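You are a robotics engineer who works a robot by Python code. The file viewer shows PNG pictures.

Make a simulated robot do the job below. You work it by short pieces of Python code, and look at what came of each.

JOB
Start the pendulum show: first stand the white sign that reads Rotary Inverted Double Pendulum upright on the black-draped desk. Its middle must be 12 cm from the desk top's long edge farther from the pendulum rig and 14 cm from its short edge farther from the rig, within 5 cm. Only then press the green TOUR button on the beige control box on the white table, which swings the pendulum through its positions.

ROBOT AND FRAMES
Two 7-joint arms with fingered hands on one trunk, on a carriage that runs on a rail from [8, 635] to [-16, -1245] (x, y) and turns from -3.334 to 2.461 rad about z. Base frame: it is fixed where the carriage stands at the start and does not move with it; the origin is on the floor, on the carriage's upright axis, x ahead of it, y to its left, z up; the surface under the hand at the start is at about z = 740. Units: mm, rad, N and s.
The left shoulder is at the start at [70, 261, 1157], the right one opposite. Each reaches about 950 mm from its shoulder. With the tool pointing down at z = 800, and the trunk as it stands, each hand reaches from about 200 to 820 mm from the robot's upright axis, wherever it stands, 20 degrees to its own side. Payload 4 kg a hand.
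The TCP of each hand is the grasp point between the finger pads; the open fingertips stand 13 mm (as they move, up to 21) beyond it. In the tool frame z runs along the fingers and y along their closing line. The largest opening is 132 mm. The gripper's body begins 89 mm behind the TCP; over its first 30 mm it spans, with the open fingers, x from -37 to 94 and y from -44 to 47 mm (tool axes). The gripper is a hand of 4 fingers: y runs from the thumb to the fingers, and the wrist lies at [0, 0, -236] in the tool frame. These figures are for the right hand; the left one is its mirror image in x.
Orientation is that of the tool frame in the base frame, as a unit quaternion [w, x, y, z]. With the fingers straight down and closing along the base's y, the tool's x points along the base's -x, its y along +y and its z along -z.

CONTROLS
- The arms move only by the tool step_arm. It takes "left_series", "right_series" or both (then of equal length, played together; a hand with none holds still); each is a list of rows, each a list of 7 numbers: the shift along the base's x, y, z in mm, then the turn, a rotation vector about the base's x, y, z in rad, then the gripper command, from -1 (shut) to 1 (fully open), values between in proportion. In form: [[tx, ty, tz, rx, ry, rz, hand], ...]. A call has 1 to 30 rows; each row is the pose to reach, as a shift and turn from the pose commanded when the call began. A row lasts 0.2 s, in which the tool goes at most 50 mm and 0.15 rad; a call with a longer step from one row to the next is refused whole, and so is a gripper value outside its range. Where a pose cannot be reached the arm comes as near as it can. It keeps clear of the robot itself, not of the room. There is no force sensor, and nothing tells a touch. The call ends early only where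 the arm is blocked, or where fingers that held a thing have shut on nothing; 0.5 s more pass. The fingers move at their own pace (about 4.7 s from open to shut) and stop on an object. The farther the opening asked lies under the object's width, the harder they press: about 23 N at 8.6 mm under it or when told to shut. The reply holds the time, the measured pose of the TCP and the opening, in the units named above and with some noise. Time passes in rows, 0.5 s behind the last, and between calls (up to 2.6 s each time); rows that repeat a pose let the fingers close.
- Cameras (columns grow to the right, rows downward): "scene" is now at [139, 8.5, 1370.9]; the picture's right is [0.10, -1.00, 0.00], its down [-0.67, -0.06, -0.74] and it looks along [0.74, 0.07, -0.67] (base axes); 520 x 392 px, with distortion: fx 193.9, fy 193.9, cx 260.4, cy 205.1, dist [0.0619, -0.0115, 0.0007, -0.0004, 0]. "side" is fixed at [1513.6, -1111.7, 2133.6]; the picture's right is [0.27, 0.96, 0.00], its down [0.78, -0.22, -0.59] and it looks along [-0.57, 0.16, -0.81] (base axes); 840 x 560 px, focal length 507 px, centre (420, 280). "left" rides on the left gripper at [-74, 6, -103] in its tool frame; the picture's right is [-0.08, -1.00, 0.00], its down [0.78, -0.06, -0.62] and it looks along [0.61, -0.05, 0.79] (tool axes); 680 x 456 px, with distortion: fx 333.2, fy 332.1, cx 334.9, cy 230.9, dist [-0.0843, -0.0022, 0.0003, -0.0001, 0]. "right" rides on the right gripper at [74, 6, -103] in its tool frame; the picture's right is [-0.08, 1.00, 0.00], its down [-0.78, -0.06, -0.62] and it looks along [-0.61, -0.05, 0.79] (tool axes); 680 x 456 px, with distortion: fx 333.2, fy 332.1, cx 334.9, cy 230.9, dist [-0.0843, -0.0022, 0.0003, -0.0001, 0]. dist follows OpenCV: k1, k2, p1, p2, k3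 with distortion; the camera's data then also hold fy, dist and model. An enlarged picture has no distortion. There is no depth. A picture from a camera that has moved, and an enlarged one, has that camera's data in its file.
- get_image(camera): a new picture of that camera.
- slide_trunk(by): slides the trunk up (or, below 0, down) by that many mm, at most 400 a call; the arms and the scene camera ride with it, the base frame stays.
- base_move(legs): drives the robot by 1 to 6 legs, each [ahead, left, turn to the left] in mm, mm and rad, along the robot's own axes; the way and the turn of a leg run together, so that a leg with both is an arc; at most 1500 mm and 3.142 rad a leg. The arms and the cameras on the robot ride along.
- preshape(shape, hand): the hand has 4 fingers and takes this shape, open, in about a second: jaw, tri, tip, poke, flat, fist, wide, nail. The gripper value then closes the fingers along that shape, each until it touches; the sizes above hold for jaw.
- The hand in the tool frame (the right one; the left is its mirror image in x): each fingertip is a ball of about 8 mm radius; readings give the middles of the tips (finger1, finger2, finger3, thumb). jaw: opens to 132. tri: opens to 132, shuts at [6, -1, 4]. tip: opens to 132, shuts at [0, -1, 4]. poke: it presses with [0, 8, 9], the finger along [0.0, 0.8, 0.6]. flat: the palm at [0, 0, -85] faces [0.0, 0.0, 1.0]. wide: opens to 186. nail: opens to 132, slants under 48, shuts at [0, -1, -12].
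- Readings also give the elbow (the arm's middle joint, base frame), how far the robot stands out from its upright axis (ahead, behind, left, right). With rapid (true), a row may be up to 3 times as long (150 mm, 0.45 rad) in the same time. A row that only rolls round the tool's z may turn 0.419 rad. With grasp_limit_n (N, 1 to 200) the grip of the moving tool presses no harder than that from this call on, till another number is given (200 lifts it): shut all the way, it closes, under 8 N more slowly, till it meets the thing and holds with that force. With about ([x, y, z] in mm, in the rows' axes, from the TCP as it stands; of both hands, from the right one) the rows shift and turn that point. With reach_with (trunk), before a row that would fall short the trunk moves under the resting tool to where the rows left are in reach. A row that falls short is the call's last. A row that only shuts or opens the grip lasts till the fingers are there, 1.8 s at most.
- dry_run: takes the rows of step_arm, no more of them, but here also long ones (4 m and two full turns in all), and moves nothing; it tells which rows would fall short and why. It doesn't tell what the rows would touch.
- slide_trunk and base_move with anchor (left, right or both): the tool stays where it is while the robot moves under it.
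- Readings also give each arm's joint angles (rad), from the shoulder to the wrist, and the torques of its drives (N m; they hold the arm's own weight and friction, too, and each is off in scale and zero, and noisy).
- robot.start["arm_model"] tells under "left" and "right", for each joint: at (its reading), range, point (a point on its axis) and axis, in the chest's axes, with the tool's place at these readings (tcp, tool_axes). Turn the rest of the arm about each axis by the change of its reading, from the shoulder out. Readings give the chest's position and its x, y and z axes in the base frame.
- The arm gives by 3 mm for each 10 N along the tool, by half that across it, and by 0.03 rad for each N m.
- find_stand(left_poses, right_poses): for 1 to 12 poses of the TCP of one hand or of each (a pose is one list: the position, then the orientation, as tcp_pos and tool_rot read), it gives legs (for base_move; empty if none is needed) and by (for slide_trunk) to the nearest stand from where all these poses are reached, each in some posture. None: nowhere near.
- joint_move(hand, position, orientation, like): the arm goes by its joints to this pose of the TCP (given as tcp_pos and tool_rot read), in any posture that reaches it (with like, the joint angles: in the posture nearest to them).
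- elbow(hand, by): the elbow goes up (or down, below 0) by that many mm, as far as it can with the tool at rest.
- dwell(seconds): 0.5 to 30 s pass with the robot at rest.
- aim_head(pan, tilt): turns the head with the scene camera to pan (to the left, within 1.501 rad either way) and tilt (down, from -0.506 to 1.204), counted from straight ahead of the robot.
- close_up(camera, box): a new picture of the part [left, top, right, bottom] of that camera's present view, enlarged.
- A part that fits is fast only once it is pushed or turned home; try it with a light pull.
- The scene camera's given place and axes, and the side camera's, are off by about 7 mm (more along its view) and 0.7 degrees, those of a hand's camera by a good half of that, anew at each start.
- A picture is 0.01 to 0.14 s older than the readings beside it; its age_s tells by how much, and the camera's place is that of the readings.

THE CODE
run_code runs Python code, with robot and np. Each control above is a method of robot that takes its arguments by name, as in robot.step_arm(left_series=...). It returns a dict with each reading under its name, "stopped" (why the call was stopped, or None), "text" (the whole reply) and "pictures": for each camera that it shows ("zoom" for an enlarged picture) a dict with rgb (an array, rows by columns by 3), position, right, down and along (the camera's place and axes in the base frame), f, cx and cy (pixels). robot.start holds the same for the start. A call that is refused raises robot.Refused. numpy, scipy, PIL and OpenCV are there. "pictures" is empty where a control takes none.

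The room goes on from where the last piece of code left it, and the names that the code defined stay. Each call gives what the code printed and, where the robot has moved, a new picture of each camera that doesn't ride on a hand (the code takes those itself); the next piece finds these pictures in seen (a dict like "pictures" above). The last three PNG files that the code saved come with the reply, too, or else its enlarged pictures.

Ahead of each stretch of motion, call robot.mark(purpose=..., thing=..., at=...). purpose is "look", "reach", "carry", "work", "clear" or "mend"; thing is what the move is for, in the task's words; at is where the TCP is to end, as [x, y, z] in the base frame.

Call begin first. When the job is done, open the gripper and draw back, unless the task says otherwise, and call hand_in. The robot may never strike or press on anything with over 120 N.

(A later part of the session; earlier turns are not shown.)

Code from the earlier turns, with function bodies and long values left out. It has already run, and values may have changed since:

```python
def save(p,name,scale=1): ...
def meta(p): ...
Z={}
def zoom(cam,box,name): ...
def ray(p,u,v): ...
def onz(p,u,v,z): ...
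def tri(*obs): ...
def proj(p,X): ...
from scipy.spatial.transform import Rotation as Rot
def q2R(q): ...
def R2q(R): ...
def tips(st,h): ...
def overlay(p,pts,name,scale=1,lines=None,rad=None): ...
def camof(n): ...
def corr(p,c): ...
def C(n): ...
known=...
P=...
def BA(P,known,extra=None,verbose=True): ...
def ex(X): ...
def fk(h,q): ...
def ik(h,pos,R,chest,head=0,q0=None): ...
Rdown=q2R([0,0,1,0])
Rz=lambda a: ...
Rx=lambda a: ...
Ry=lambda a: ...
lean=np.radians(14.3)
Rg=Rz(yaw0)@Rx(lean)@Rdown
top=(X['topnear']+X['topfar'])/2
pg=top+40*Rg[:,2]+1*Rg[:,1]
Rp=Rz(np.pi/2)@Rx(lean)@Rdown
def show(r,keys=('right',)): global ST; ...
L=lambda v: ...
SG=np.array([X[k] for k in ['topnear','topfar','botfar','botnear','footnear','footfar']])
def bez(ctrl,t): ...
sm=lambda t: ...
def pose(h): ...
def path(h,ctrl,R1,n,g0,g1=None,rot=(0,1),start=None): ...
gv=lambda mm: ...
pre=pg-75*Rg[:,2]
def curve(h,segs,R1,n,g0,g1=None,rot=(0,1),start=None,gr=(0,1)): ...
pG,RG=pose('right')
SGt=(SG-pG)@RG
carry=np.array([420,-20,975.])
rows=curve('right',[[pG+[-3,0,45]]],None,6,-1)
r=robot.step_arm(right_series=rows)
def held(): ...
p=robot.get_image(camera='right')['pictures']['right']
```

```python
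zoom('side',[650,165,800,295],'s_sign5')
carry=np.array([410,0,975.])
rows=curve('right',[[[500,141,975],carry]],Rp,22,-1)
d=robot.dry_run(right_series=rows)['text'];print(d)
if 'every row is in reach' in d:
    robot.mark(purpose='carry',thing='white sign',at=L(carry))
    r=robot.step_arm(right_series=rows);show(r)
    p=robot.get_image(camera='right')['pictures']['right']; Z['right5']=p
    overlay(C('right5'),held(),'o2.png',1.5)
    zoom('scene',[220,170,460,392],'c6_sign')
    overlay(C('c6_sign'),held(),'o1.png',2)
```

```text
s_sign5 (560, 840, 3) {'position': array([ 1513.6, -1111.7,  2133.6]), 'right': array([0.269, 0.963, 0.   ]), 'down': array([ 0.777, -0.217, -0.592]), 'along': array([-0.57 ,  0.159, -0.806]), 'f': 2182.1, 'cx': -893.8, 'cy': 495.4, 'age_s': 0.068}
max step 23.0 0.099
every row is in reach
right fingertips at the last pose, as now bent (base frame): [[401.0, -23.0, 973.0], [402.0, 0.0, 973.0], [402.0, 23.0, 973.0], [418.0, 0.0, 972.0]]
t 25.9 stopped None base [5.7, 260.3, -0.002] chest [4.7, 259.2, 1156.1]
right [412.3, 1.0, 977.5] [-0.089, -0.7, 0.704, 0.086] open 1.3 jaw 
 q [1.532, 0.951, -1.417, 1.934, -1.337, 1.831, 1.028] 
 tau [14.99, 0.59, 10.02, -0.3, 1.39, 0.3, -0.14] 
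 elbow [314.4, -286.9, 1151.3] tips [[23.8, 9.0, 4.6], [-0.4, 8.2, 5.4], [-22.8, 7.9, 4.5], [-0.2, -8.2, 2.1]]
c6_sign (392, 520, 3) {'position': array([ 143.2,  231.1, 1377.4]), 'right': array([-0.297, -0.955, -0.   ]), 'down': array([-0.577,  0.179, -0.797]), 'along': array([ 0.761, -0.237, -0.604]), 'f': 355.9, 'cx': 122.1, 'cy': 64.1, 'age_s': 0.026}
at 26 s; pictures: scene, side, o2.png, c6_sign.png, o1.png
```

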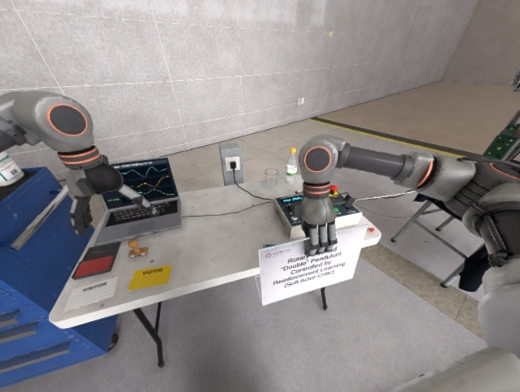

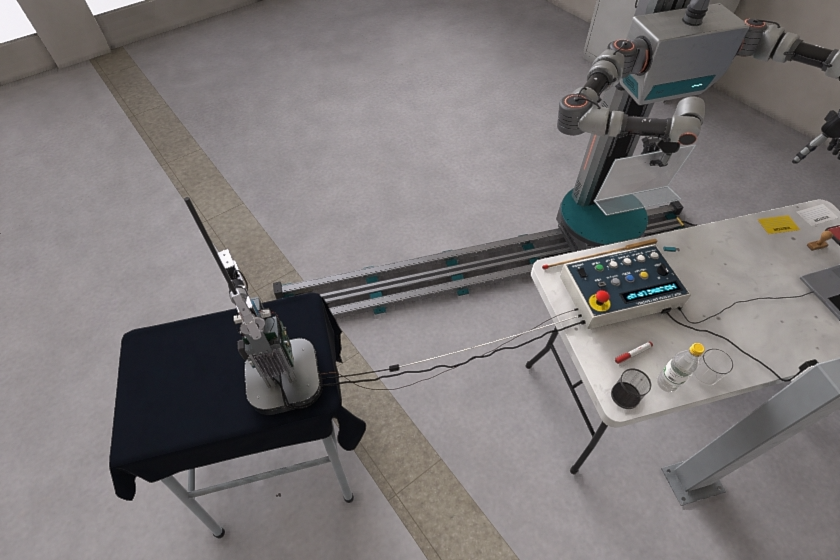

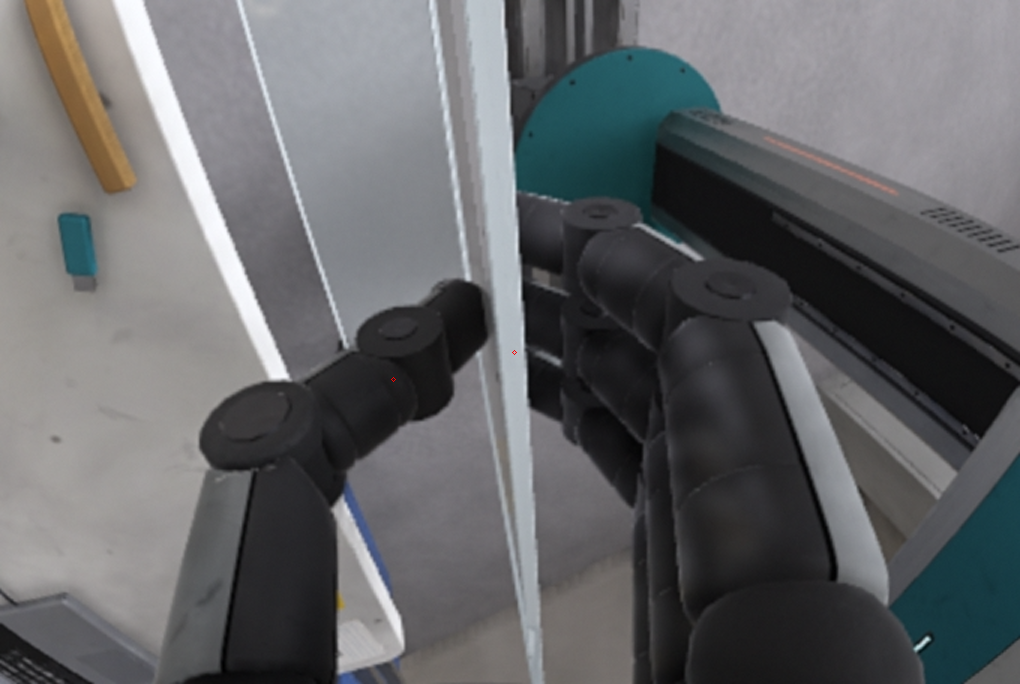

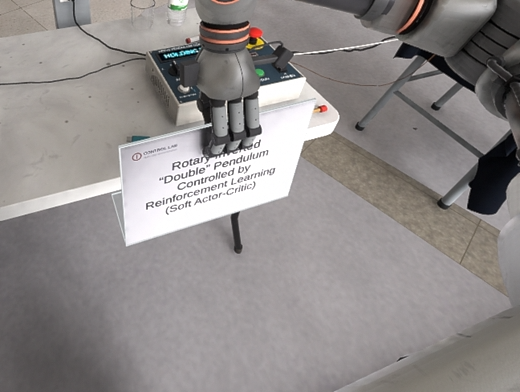

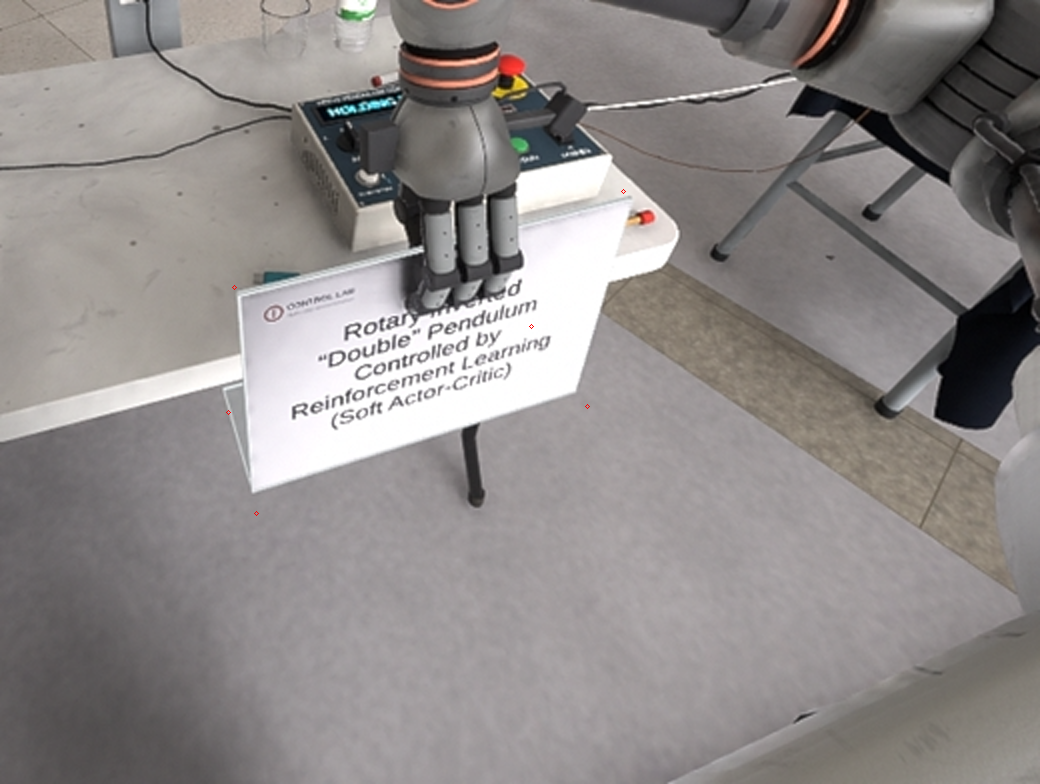

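```python
zoom('scene',[370,185,500,295],'c6_legs')
zoom('side',[190,420,380,550],'s_legs')
robot.mark(purpose='carry',thing='white sign',at=[590,-1675,912])
r=robot.base_move(legs=[[-16,-1485,0]]);show(r,('left','right'))
p=robot.get_image(camera='right')['pictures']['right']; Z['right6']=p
overlay(C('right6'),held(),'o2.png',1.5)
p=robot.get_image(camera='scene')['pictures']['scene']; Z['scene7']=p; save(p,'scene7.png',2)
p=robot.get_image(camera='left')['pictures']['left']; Z['left7']=p; save(p,'left7.png')
```

```text
c6_legs (392, 520, 3) {'position': array([ 143.2,  231.1, 1377.4]), 'right': array([-0.297, -0.955, -0.   ]), 'down': array([-0.577,  0.179, -0.797]), 'along': array([ 0.761, -0.237, -0.604]), 'f': 709.1, 'cx': -347.8, 'cy': 72.2, 'age_s': 0.026}
s_legs (560, 840, 3) {'position': array([ 1513.6, -1111.7,  2133.6]), 'right': array([0.269, 0.963, 0.   ]), 'down': array([ 0.777, -0.217, -0.592]), 'along': array([-0.57 ,  0.159, -0.806]), 'f': 2182.1, 'cx': 1001.5, 'cy': -603.1, 'age_s': 0.069}
t 33.6 stopped None base [-14.8, -1232.5, 0.023] chest [-15.1, -1232.5, 1155.8]
left [574.3, -1015.3, 1043.1] [0.0, -0.012, 1.0, -0.001] open 131.8 jaw 
 q [1.641, 0.606, -1.33, 1.377, -1.567, 1.857, -0.792] 
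 tau [21.39, -0.26, 9.76, 0.3, 0.88, -0.14, -0.16] 
 elbow [366.3, -773.1, 1185.0] tips [[-23.0, 73.9, 5.2], [0.1, 73.9, 5.5], [22.5, 73.5, 5.4], [-0.6, -76.4, 4.0]]
right [398.6, -1481.4, 975.5] [0.091, 0.708, -0.695, -0.085] open 1.3 jaw 
 q [1.531, 0.951, -1.419, 1.934, -1.337, 1.831, 1.03] 
 tau [15.41, 0.04, 10.04, -0.22, 1.53, 0.46, -0.17] 
 elbow [307.0, -1770.9, 1151.8] tips [[23.8, 9.0, 4.6], [-0.4, 8.2, 5.4], [-22.8, 7.9, 4.5], [-0.2, -8.2, 2.1]]
at 36 s; pictures: scene, side, o2.png, scene7.png, left7.png
```

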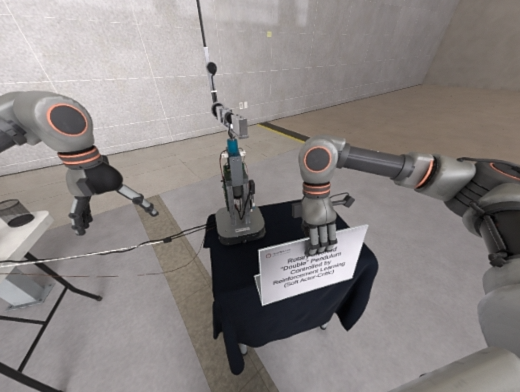

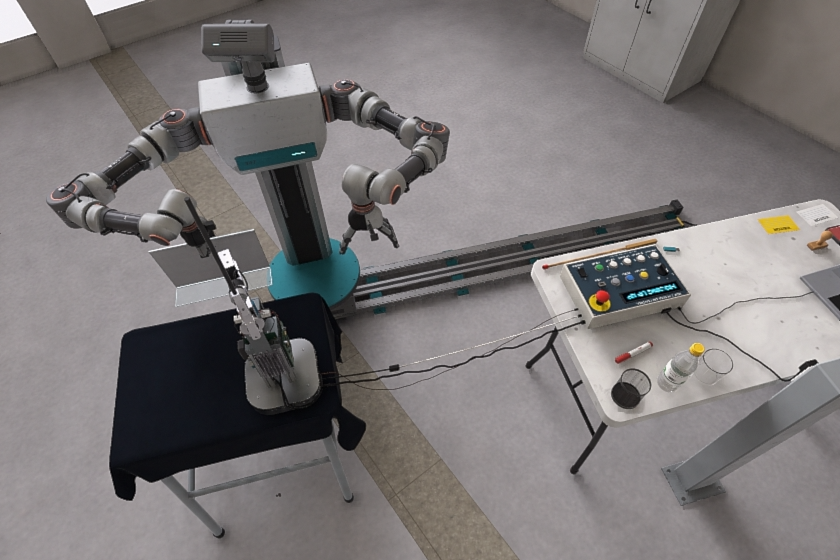

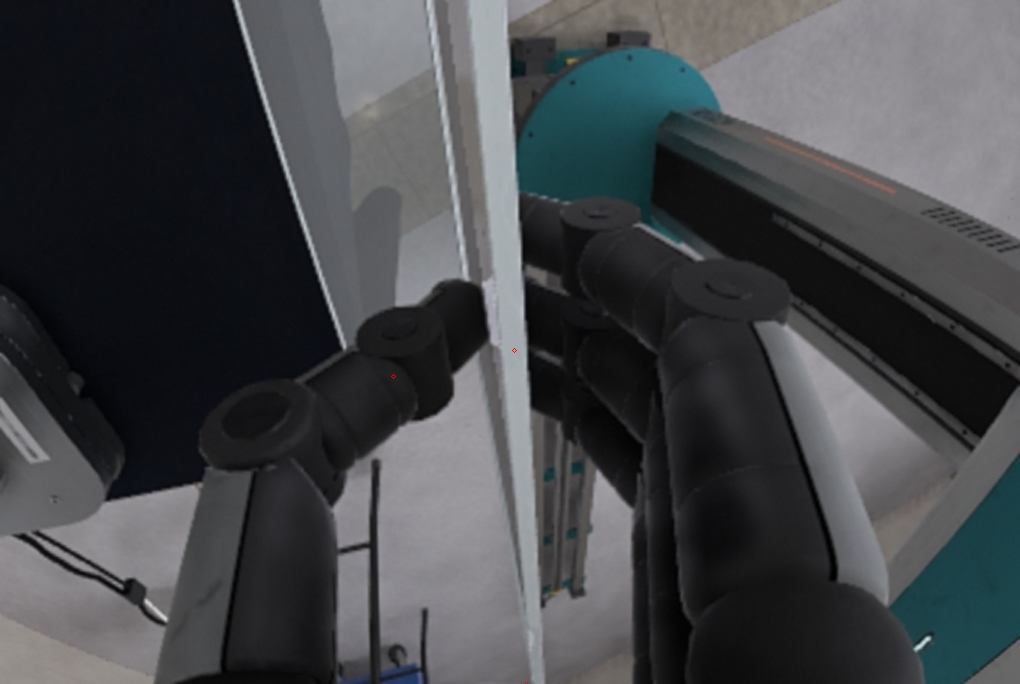

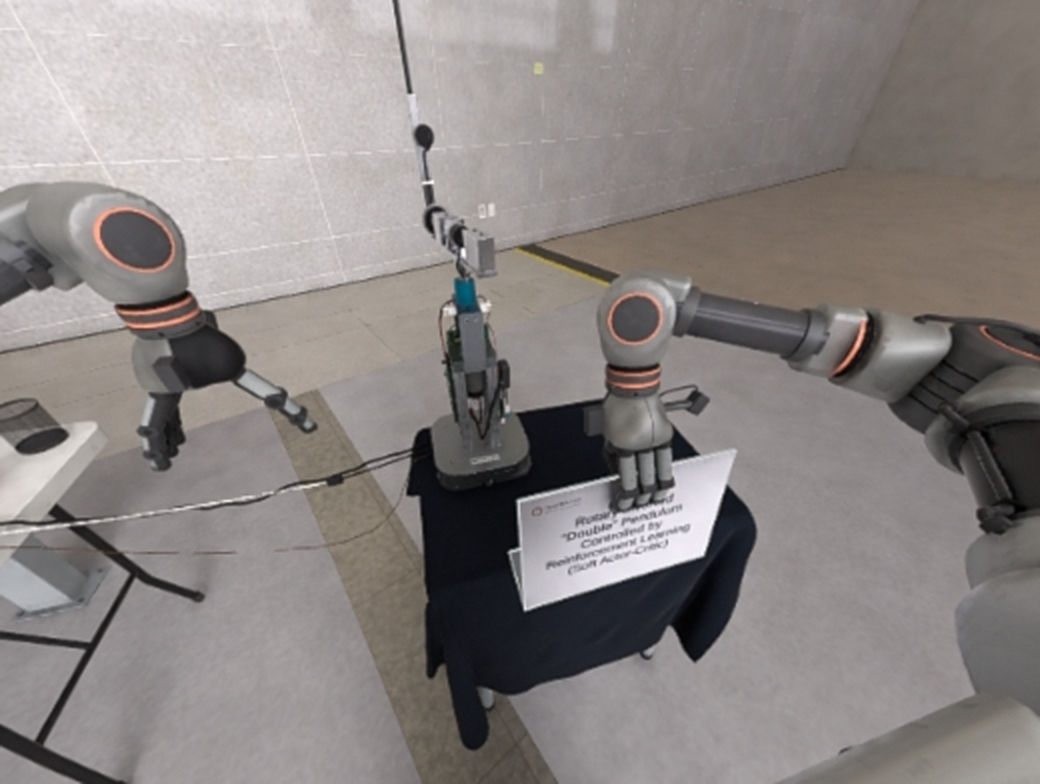

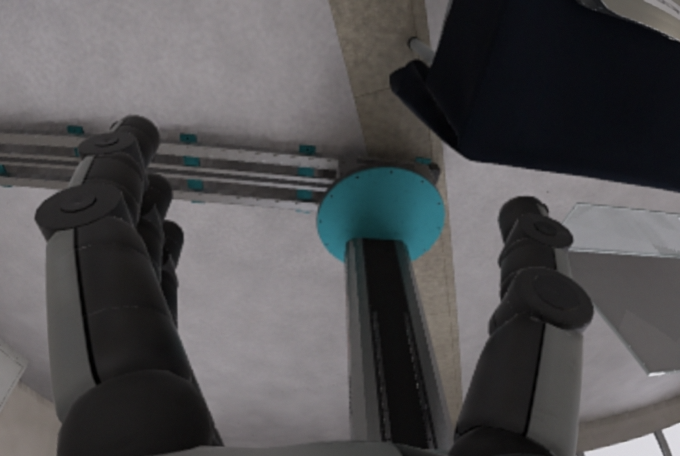

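```python
def bright(n,k=3,g=.7,sc=1):
    im=np.asarray(Z[n]['rgb']).astype(float)/255
    save((np.clip(im*k,0,1)**g*255),n+'_b.png',sc)
zoom('scene',[195,195,282,260],'c7_base')
zoom('side',[215,330,355,423],'s_base')
zoom('side',[140,220,280,313],'s_sign7')
zoom('scene',[240,205,400,325],'c7_sign')
zoom('side',[300,190,440,283],'s_lh7')
ST7=ST
bright('c7_base',1.3,.6,2);bright('s_base',1.3,.6)
overlay(C('s_lh7'),tips(ST,'left'),'o1.png',rad=8)
```

```text
c7_base (392, 520, 3) {'position': array([  124.2, -1257.2,  1377.4]), 'right': array([-0.273, -0.962, -0.   ]), 'down': array([-0.581,  0.165, -0.797]), 'along': array([ 0.767, -0.217, -0.604]), 'f': 1165.6, 'cx': 390.4, 'cy': 62.1, 'age_s': 0.036}
s_base (560, 840, 3) {'position': array([ 1513.6, -1111.7,  2133.6]), 'right': array([0.269, 0.963, 0.   ]), 'down': array([ 0.777, -0.217, -0.592]), 'along': array([-0.57 ,  0.159, -0.806]), 'f': 3039.4, 'cx': 1230.0, 'cy': -299.0, 'age_s': 0.046}
s_sign7 (560, 840, 3) {'position': array([ 1513.6, -1111.7,  2133.6]), 'right': array([0.269, 0.963, 0.   ]), 'down': array([ 0.777, -0.217, -0.592]), 'along': array([-0.57 ,  0.159, -0.806]), 'f': 3039.4, 'cx': 1680.0, 'cy': 361.0, 'age_s': 0.046}
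c7_sign (392, 520, 3) {'position': array([  124.2, -1257.2,  1377.4]), 'right': array([-0.273, -0.962, -0.   ]), 'down': array([-0.581,  0.165, -0.797]), 'along': array([ 0.767, -0.217, -0.604]), 'f': 644.9, 'cx': 67.8, 'cy': 1.1, 'age_s': 0.036}
s_lh7 (560, 840, 3) {'position': array([ 1513.6, -1111.7,  2133.6]), 'right': array([0.269, 0.963, 0.   ]), 'down': array([ 0.777, -0.217, -0.592]), 'along': array([-0.57 ,  0.159, -0.806]), 'f': 3039.4, 'cx': 720.0, 'cy': 541.0, 'age_s': 0.046}
at 36 s; pictures: c7_base_b.png, s_base_b.png, o1.png
```

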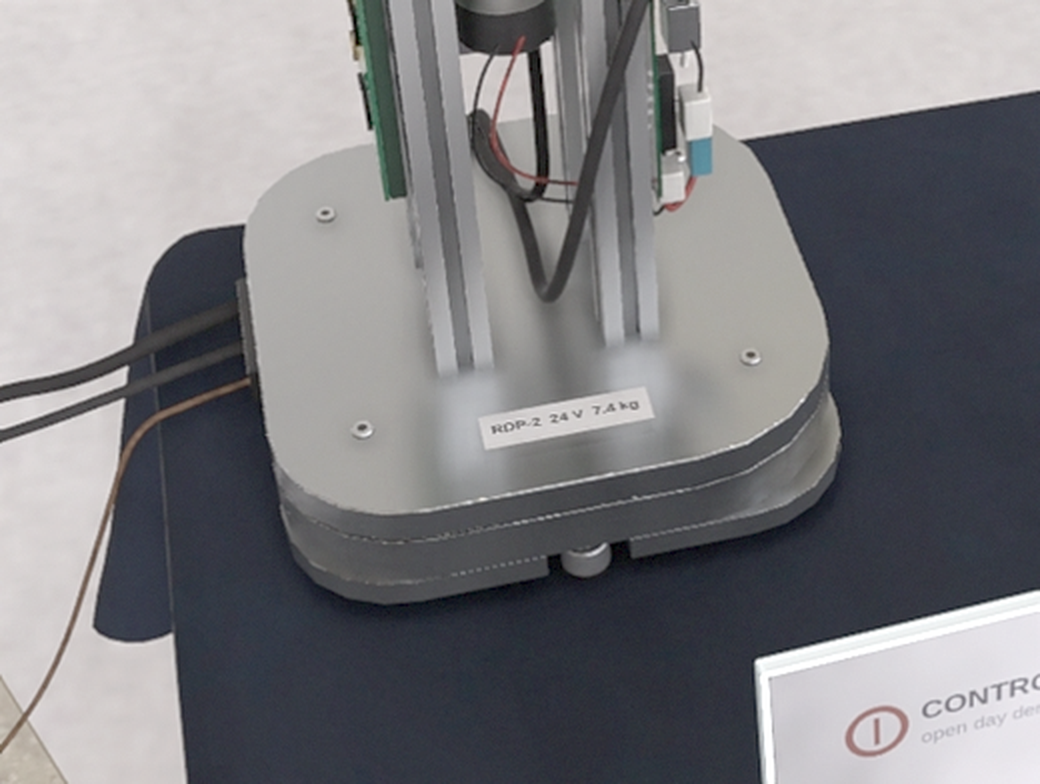

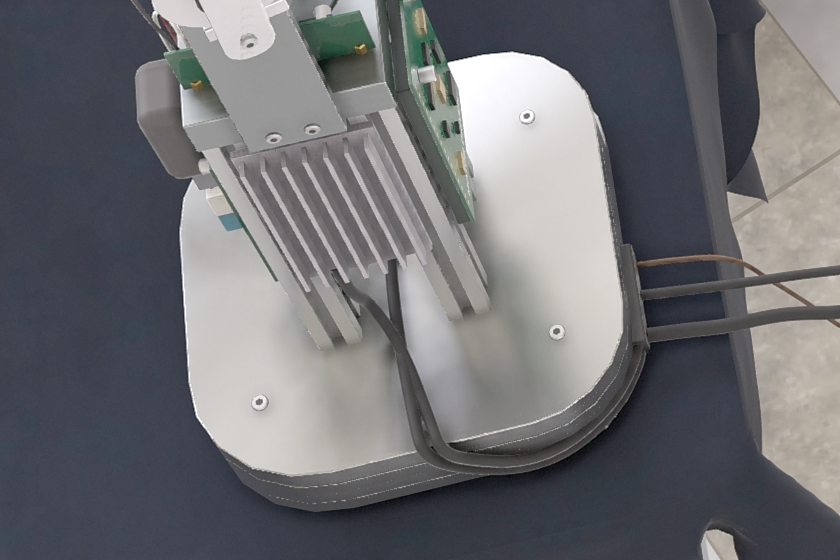

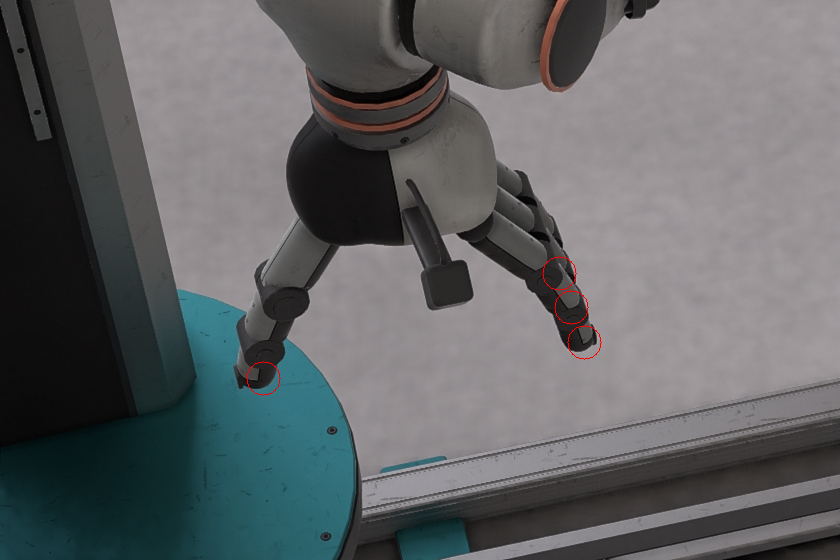

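View /workdir/runs/start0/s_sign7.png

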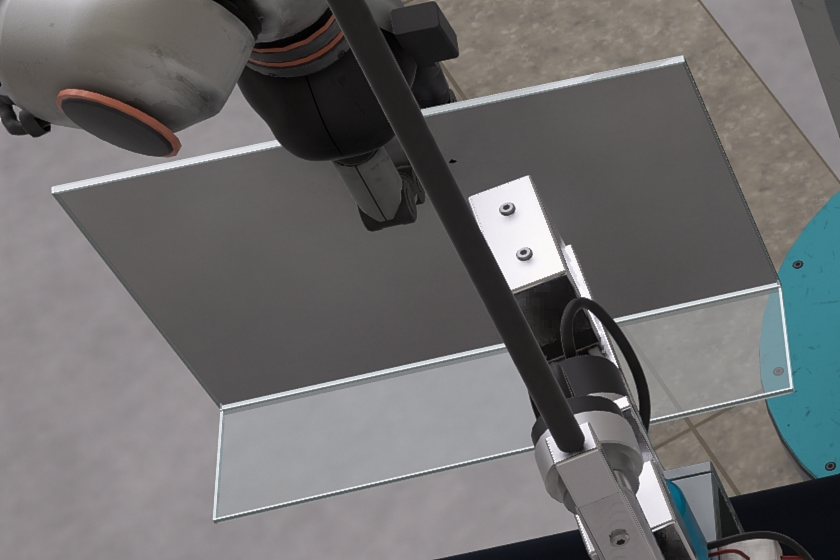

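View /workdir/runs/start0/c7_sign.png

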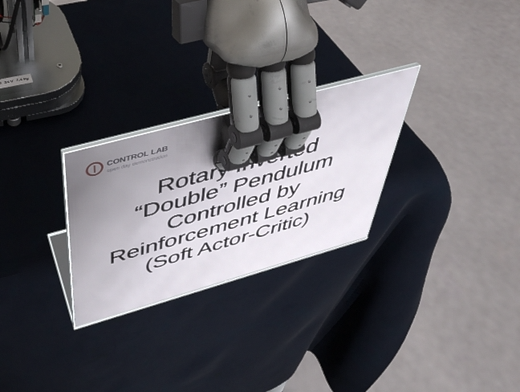

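```python
t7=tips(ST7,'left')
known2=known+[('s_lh7',t7[0],(578,336)),('s_lh7',t7[3],(258,373))]
P.update({'bs_np':[('c7_base',181.3,214.3),('s_base',527,117),('right6',37,332.5)],
'bs_fp':[('c7_base',162.3,106.3),('s_base',557,332)],
'bs_nm':[('c7_base',375.3,177.8),('c_desk',201,146)],
'h_tp':[('s_sign7',683,59),('c7_sign',62,150)],'h_tm':[('s_sign7',52,189),('c7_sign',420,64)],
'h_bp':[('s_sign7',779,286),('c7_sign',75,328)],'h_bm':[('s_sign7',221,407),('c7_sign',367,238)],
'h_fp':[('s_sign7',793,390),('c7_sign',48,234)]})
P['topnear'].append(('c2_sign',301,200));P['topfar'].append(('c2_sign',200,27));P['botnear'].append(('c2_sign',254,363));P['footnear'].append(('c2_sign',333,334))
X=BA(P,known2,ex)
p7,R7=pose('right')
for k in ['h_tp','h_tm','h_bp','h_bm','h_fp']: print(k,(X[k]-p7)@R7, X[k]-p7)
print(SGt)
zt=X['bs_np'][2]-2
def drop(n,uv_top,uv_bot,z):
    A=onz(C(n),*uv_top,z);o,d=ray(C(n),*uv_bot);t=(A[0]-o[0])/d[0];return A,o+t*d
print('side base',drop('s_base',(340,473),(343,510),zt))
print('scene base',drop('c7_base',(200,257),(200,301),zt))
print('corner near/-y',tri((C('s_desk'),193,240),(C('c_desk'),414,112),(C('c7_sign'),447,188)))
print('corner far/-y',tri((C('s_desk'),172,440),(C('c_desk'),200,78)))
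def plane(n,a,b):
    o,d1=ray(C(n),*a);_,d2=ray(C(n),*b);nn=np.cross(d1,d2);return nn/np.linalg.norm(nn),o
for z in (730,740,750,760):
    print('z',z)
    print(' near edge side',onz(C('s_d1'),250,265,z),onz(C('s_d1'),740,163,z),'left',onz(C('left7'),500,166,z),onz(C('left7'),660,188,z))
    print(' far edge scene7',onz(C('c7_base'),380,68.5,z),onz(C('c7_base'),518,45.5,z),'c_desk',onz(C('c_desk'),181,91,z))
    print(' -y edge side',onz(C('s_d1'),115,380,z),onz(C('s_d2'),80,260,z),'c_desk',onz(C('c_desk'),390,106.5,z),onz(C('c_desk'),230,80.5,z),'c7',onz(C('c7_sign'),425,143,z),onz(C('c7_sign'),330,35,z))
```

```text
known s_rh [-0.011 -0.39 ]
known s_rh [ 0.058 -1.471]
known s_rh [-0.317 -0.985]
known s_rh [-0.459 -1.464]
known s_lh [0.882 0.114]
known s_lh [0.929 0.703]
known s_lh [0.48  0.685]
known s_lh [ 0.53  -0.046]
known c_sign [-0.263 -0.936]
known c_sign [0.519 1.748]
known c1_box [ 2.571 -1.842]
known c1_box [4.406 2.488]
known s_lh7 [0.841 0.04 ]
known s_lh7 [ 0.057 -0.778]
topnear [554.  115.9 948. ] [1.0, 0.6, 0.2, 0.9]
topfar [851.6 149.4 948.8] [0.3, 1.3, 1.0, 0.9]
botnear [550.5 169.5 741.4] [0.5, 0.5, 0.5, 0.9, 0.0]
footnear [558.3  85.1 743.4] [0.7, 1.3, 1.1, 0.2]
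footfar [855.6 117.3 743.3] [0.3, 0.6]
tour [ 685.2 -288.6  821.1] [0.1, 0.5, 0.6, 0.2]
upup [ 686.  -238.4  821.1] [0.1, 0.4, 0.7, 0.4]
updown [ 686.9 -188.7  820.7] [0.4, 0.3, 0.6, 0.7]
downup [ 687.2 -138.7  821. ] [0.1, 0.6, 0.4, 0.3]
downdown [687.7 -88.5 821.2] [0.2, 0.4, 0.5, 0.2]
release [ 751.9 -164.2  821.2] [0.2, 0.3, 0.2, 0.9]
zero [ 751.5 -214.4  821.2] [0.5, 0.4, 0.4, 0.4]
savelog [ 750.4 -264.4  821.3] [0.2, 0.5, 0.5, 1.0]
scr1 [ 647.1 -382.3  815.6] [0.1, 0.1]
scr2 [651.4 -64.8 815.7] [0.2, 0.2]
scr3 [849.6 -67.3 816.7] [0.1, 0.1]
pendtip [  913.9 -1302.5  1623.3] [0.3, 1.4]
cw1 [  683.6 -1360.4  1241.9] [0.2, 0.2]
cw2 [  706.6 -1355.4  1240.8] [0.9, 1.2]
pivot [  909.2 -1307.2  1220.5] [1.2, 1.7]
bs_np [  710.5 -1270.9   793.7] [0.1, 0.2, 0.4]
bs_fp [  830.8 -1271.9   794.9] [0.2, 0.1]
bs_nm [  708.4 -1410.8   791. ] [2.3, 7.1]
h_tp [  398.6 -1333.5  1014.1] [0.4, 0.5]
h_tm [  402.8 -1633.   1015.9] [0.2, 0.2]
h_bp [  374.7 -1336.3   800.2] [0.0, 0.0]
h_bm [  379.7 -1635.5   803.8] [0.5, 0.9]
h_fp [  461.1 -1333.4   815.3] [0.3, 0.5]
side [ 0.082 -5.445 -5.151] [-0.031 -0.643  0.074]
scene [ 8.108  7.698 -6.58 ] [-0.588 -0.592  0.142]
left [-1.09   2.318  4.061] [-0.209 -0.057  0.021]
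right [4.638 1.83  1.21 ] [-0.065  0.307  0.195]
h_tp [-147.637    6.961  -38.965] [  0.027 147.904  38.571]
h_tm [151.893   8.515 -38.57 ] [   4.205 -151.595   40.409]
h_bp [-146.615  -22.63   174.168] [ -23.907  145.109 -175.255]
h_bm [152.665 -21.41  172.696] [ -18.949 -154.115 -171.693]
h_fp [-147.732 -102.71   138.195] [  62.538  147.987 -160.189]
[[ 151.117    0.919  -39.886]
 [-148.088    0.261  -38.925]
 [-148.887   -0.007  174.05 ]
 [ 150.318    0.651  173.089]
 [ 151.888  -81.023  150.159]
 [-147.022  -82.967  151.188]]
side base (array([  872.66 , -1379.647,   791.675]), array([  872.66 , -1388.001,   751.638]))
scene base (array([  668.734, -1277.803,   791.675]), array([  668.734, -1273.123,   748.592]))
corner near/-y (array([  462.095, -1824.393,   730.81 ]), [2.8, 14.5, 16.1])
corner far/-y (array([  894.939, -1821.25 ,   745.648]), [6.6, 6.6])
z 730
 near edge side [  453.083 -1764.592   730.   ] [  457.983 -1485.731   730.   ] left [  458.052 -1261.225   730.   ] [  457.654 -1546.948   730.   ]
 far edge scene7 [  910.337 -1467.367   730.   ] [  908.377 -1598.233   730.   ] c_desk [  913.853 -1762.451   730.   ]
 -y edge side [  511.737 -1834.933   730.   ] [  816.449 -1838.673   730.   ] c_desk [  526.577 -1859.797   730.   ] [  853.631 -1862.337   730.   ] c7 [  509.308 -1835.094   730.   ] [  725.213 -1839.982   730.   ]
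z 740
 near edge side [  460.59  -1759.962   740.   ] [  465.455 -1483.077   740.   ] left [  462.556 -1255.169   740.   ] [  462.167 -1533.989   740.   ]
 far edge scene7 [  897.971 -1464.188   740.   ] [  896.042 -1593.026   740.   ] c_desk [  901.45  -1737.369   740.   ]
 -y edge side [  518.829 -1829.804   740.   ] [  821.381 -1833.518   740.   ] c_desk [  519.964 -1833.26    740.   ] [  842.128 -1835.762   740.   ] c7 [  503.158 -1826.217   740.   ] [  715.717 -1831.029   740.   ]
z 750
 near edge side [  468.097 -1755.331   750.   ] [  472.927 -1480.423   750.   ] left [  467.059 -1249.113   750.   ] [  466.68  -1521.031   750.   ]
 far edge scene7 [  885.606 -1461.01    750.   ] [  883.707 -1587.82    750.   ] c_desk [  889.047 -1712.287   750.   ]
 -y edge side [  525.92  -1824.676   750.   ] [  826.313 -1828.362   750.   ] c_desk [  513.351 -1806.722   750.   ] [  830.625 -1809.186   750.   ] c7 [  497.008 -1817.34    750.   ] [  706.22  -1822.076   750.   ]
z 760
 near edge side [  475.604 -1750.701   760.   ] [  480.4   -1477.769   760.   ] left [  471.563 -1243.057   760.   ] [  471.194 -1508.072   760.   ]
 far edge scene7 [  873.241 -1457.832   760.   ] [  871.372 -1582.614   760.   ] c_desk [  876.644 -1687.205   760.   ]
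 -y edge side [  533.012 -1819.547   760.   ] [  831.245 -1823.207   760.   ] c_desk [  506.738 -1780.185   760.   ] [  819.123 -1782.611   760.   ] c7 [  490.858 -1808.463   760.   ] [  696.724 -1813.123   760.   ]
at 36 s; pictures: none, as the robot has not moved
```

```python
Rp=Rz(np.pi/2-0.013)@Rx(lean)@Rdown
over=np.array([575,-1668,936.])
rows=curve('right',[[[470,-1650,985],[572,-1668,985],over]],Rp,18,-1)
d=robot.dry_run(right_series=rows)['text'];print(d)
if 'every row is in reach' in d:
    robot.mark(purpose='carry',thing='white sign',at=[600,-1668,915])
    r=robot.step_arm(right_series=rows);show(r)
    p=robot.get_image(camera='right')['pictures']['right']; Z['right8']=p
    zoom('scene',[200,190,390,335],'c8_desk')
    zoom('side',[100,265,260,385],'s_sign8')
    bright('right8',1.5,.6,1.5);bright('c8_desk',2,.6,2);bright('s_sign8',1.3,.7)
```

```text
max step 23.6 0.003
every row is in reach
right fingertips at the last pose, as now bent (base frame): [[565.0, -1690.0, 934.0], [565.0, -1667.0, 934.0], [566.0, -1644.0, 934.0], [581.0, -1667.0, 933.0]]
t 39.5 stopped None base [-14.8, -1232.7, 0.023] chest [-14.7, -1232.4, 1159.9]
right [574.4, -1667.3, 935.2] [-0.089, -0.699, 0.704, 0.088] open 1.3 jaw 
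 q [1.543, 0.927, -1.51, 1.105, -1.553, 1.845, 0.216] 
 tau [19.48, 1.03, 9.88, 0.36, 1.19, 0.39, -0.16] 
 elbow [312.8, -1767.5, 1154.0] tips [[23.8, 9.0, 4.6], [-0.4, 8.2, 5.4], [-22.8, 7.9, 4.5], [-0.2, -8.2, 2.1]]
c8_desk (392, 520, 3) {'position': array([  124.4, -1257.3,  1380.8]), 'right': array([-0.273, -0.962, -0.   ]), 'down': array([-0.582,  0.165, -0.797]), 'along': array([ 0.766, -0.217, -0.604]), 'f': 536.4, 'cx': 167.9, 'cy': 41.7, 'age_s': 0.023}
s_sign8 (560, 840, 3) {'position': array([ 1513.6, -1111.7,  2133.6]), 'right': array([0.269, 0.963, 0.   ]), 'down': array([ 0.777, -0.217, -0.592]), 'along': array([-0.57 ,  0.159, -0.806]), 'f': 2364.0, 'cx': 1540.0, 'cy': 70.0, 'age_s': 0.099}
at 40 s; pictures: scene, side, right8_b.png, c8_desk_b.png, s_sign8_b.png
```

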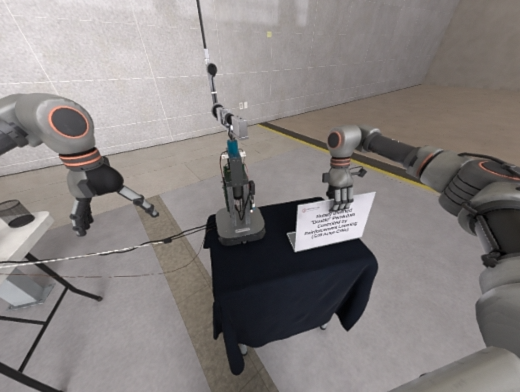

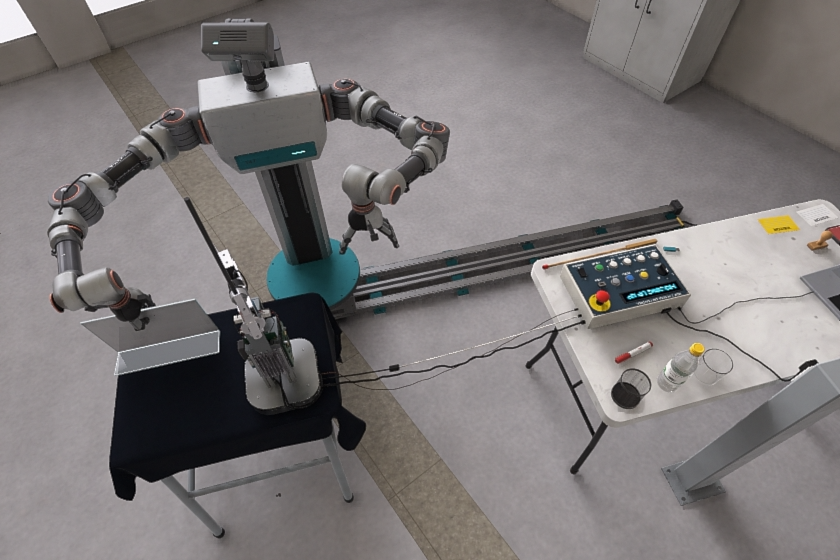

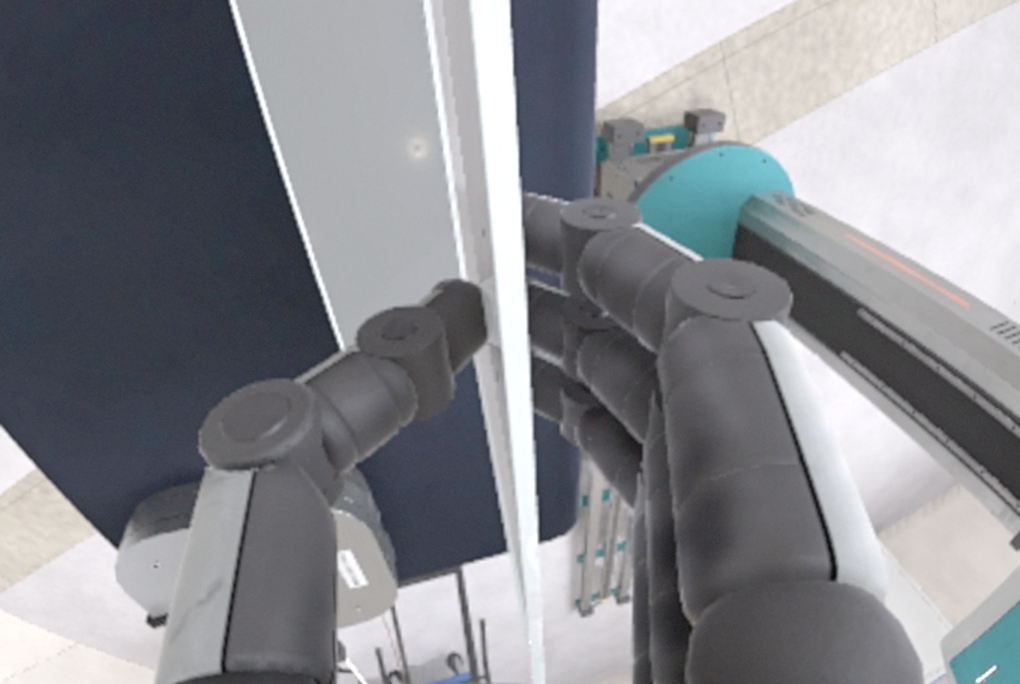

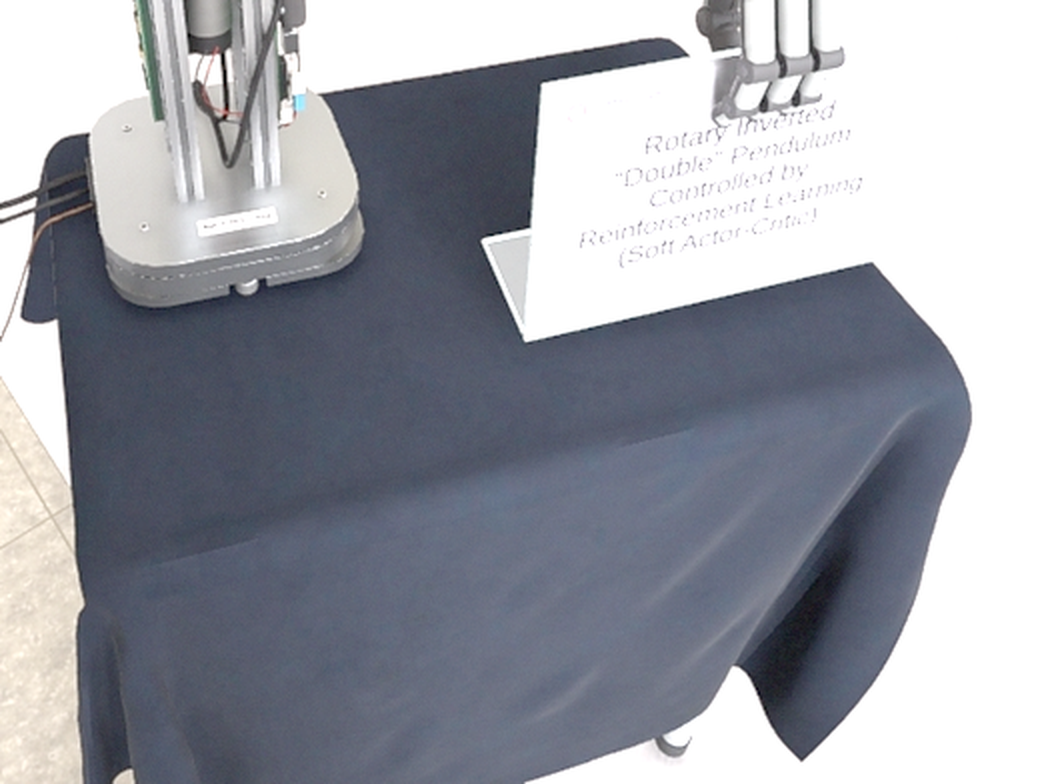

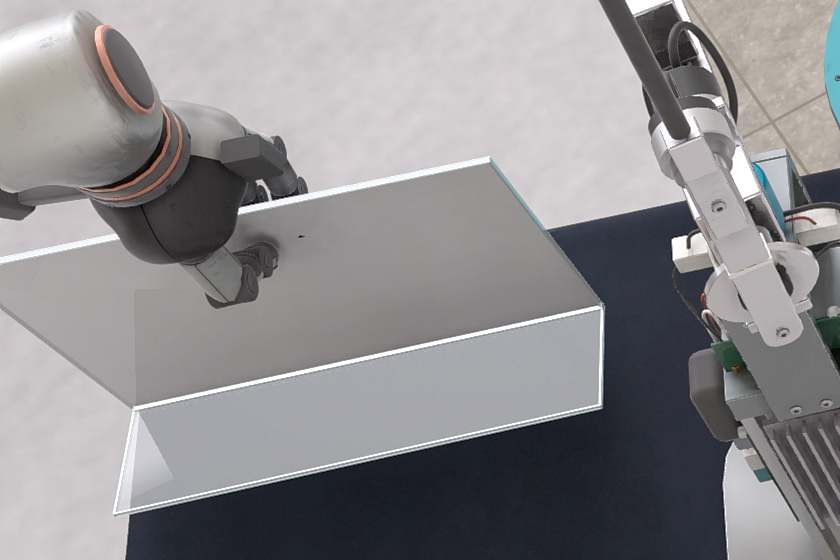

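```python
for z in (740,750):
    print(z,'near',onz(C('right8'),597/1.5,50/1.5,z),'far',onz(C('right8'),50/1.5,476/1.5,z),'+y',onz(C('right8'),460/1.5,566/1.5,z),onz(C('c8_desk'),70/2,470/2,z))
print(tri((C('s_sign8'),603,307),(C('c8_desk'),262.5,170)),tri((C('s_sign8'),135,409),(C('c8_desk'),436.5,131)))
goal=np.array([598,-1666,915.])
rows=curve('right',[[[574.5,-1666,918],[580,-1666,917],goal]],None,9,-1)
r=robot.step_arm(right_series=rows);show(r)
p=robot.get_image(camera='right')['pictures']['right']; Z['right9']=p
overlay(C('right9'),held(),'o2.png',1.5)
zoom('scene',[275,180,390,267],'c9_sign')
overlay(C('c9_sign'),held(),'o1.png',2)
```

```text
740 near [  459.823 -1697.288   740.   ] far [  895.761 -1476.353   740.   ] +y [  610.315 -1203.63    740.   ] [  552.872 -1195.062   740.   ]
750 near [  464.201 -1698.649   750.   ] far [  885.562 -1485.103   750.   ] +y [  609.661 -1221.499   750.   ] [  545.98  -1196.116   750.   ]
(array([  554.589, -1520.198,   762.21 ]), [0.6, 0.6]) (array([  553.426, -1815.894,   760.444]), [6.4, 6.4])
max step 6.0 0.0
t 41.5 stopped None base [-14.9, -1232.7, 0.023] chest [-14.7, -1232.4, 1159.9]
right [597.3, -1666.5, 916.0] [-0.089, -0.699, 0.704, 0.088] open 1.3 jaw 
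 q [1.518, 0.857, -1.517, 0.979, -1.571, 1.812, 0.157] 
 tau [20.53, 1.39, 8.87, 1.13, 1.18, 0.49, -0.11] 
 elbow [334.5, -1746.5, 1147.8] tips [[23.8, 9.0, 4.6], [-0.4, 8.2, 5.4], [-22.8, 7.9, 4.5], [-0.2, -8.2, 2.1]]
c9_sign (392, 520, 3) {'position': array([  124.3, -1257.3,  1380.8]), 'right': array([-0.273, -0.962, -0.   ]), 'down': array([-0.582,  0.165, -0.797]), 'along': array([ 0.766, -0.217, -0.604]), 'f': 877.0, 'cx': -59.0, 'cy': 113.4, 'age_s': 0.033}
at 42 s; pictures: scene, side, o2.png, c9_sign.png, o1.png
```

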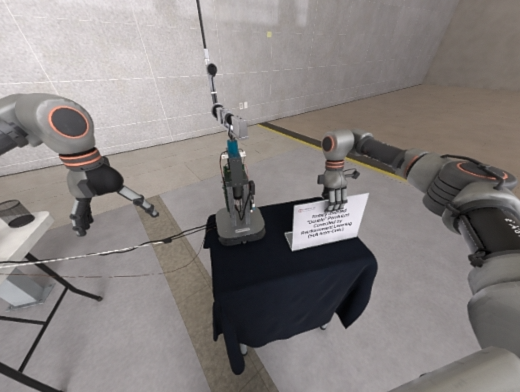

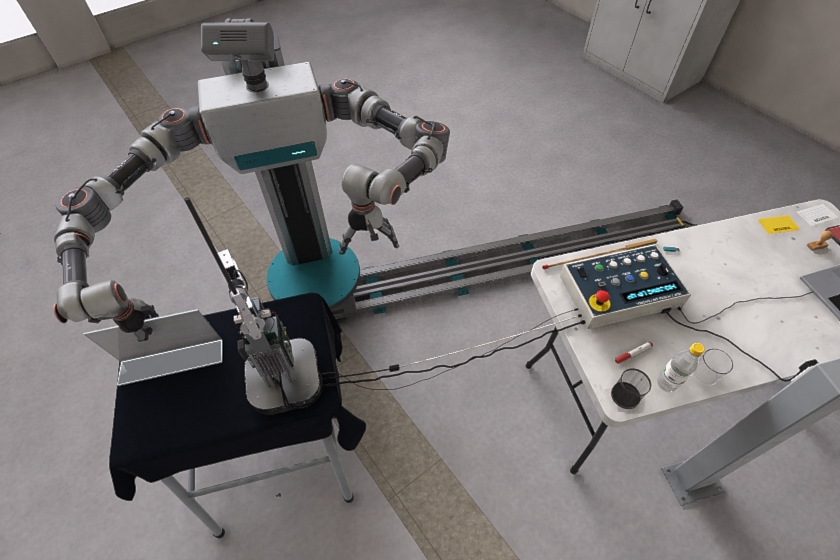

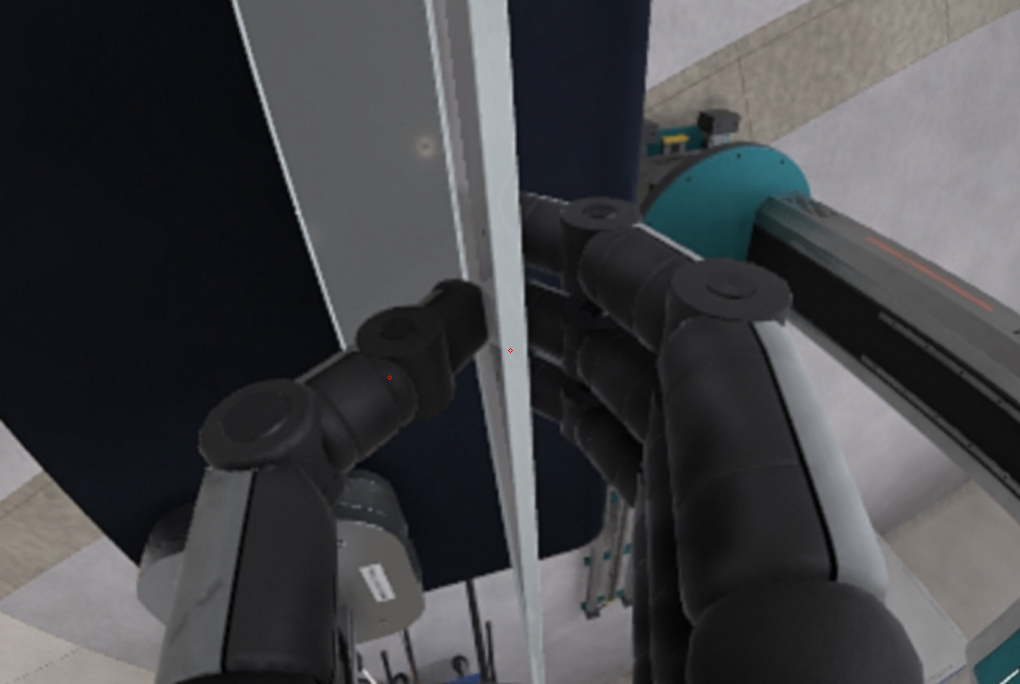

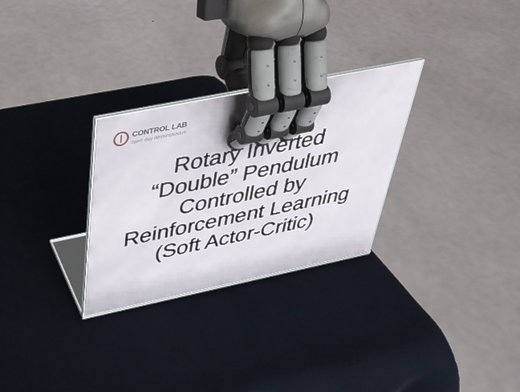

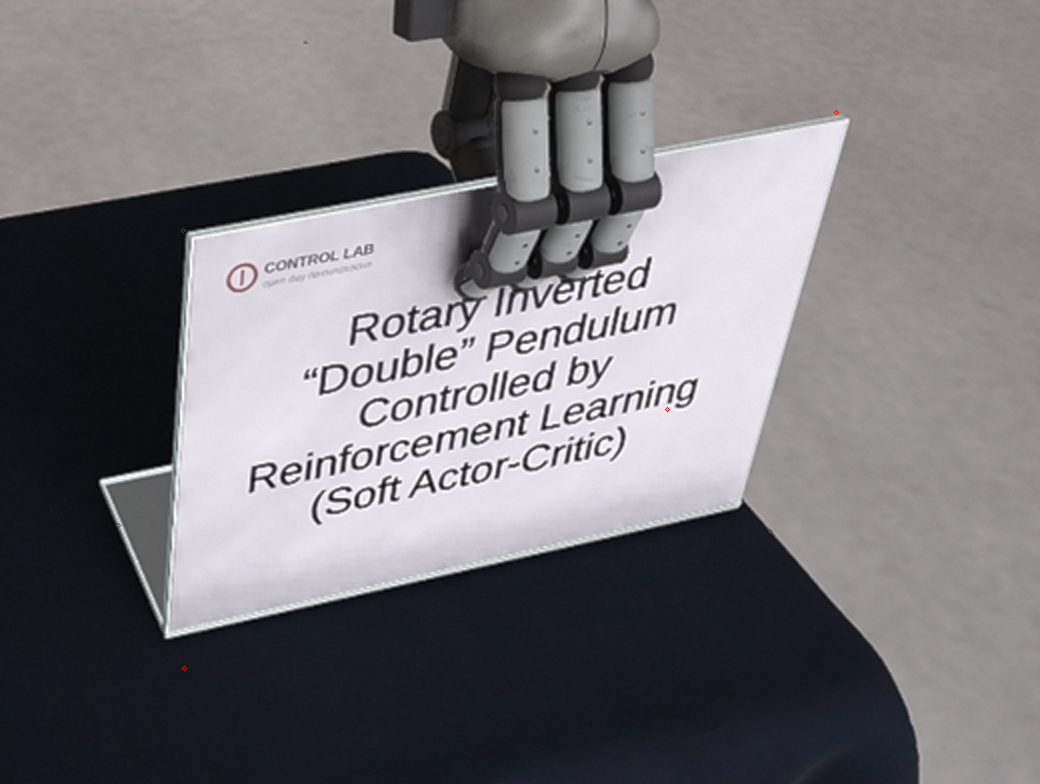

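```python
robot.mark(purpose='carry',thing='white sign',at=[596,-1671,910])
rows=curve('right',[[[580,-1670,919],[573,-1671,920],[573,-1671,911]]],None,7,-1)
r=robot.step_arm(right_series=rows);show(r)
p=robot.get_image(camera='right')['pictures']['right']; Z['right10']=p
overlay(C('right10'),held(),'o2.png',1.5)
zoom('scene',[275,180,390,267],'c10_sign')
overlay(C('c10_sign'),held(),'o1.png',2)
```

```text
max step 6.2 0.0
t 44.2 stopped None base [-14.9, -1232.7, 0.023] chest [-15.2, -1232.2, 1160.0]
right [574.6, -1670.8, 912.8] [-0.089, -0.699, 0.704, 0.088] open 1.9 jaw 
 q [1.503, 0.929, -1.51, 1.096, -1.562, 1.805, 0.204] 
 tau [16.97, 0.45, 7.77, 0.52, 0.93, 0.34, -0.17] 
 elbow [316.2, -1767.1, 1143.6] tips [[23.8, 9.0, 4.6], [-0.4, 8.2, 5.4], [-22.8, 7.9, 4.5], [-0.2, -8.2, 2.1]]
c10_sign (392, 520, 3) {'position': array([  123.8, -1256.9,  1380.9]), 'right': array([-0.273, -0.962,  0.   ]), 'down': array([-0.581,  0.165, -0.797]), 'along': array([ 0.767, -0.217, -0.604]), 'f': 877.0, 'cx': -59.0, 'cy': 113.4, 'age_s': 0.023}
at 44 s; pictures: scene, side, o2.png, c10_sign.png, o1.png
```

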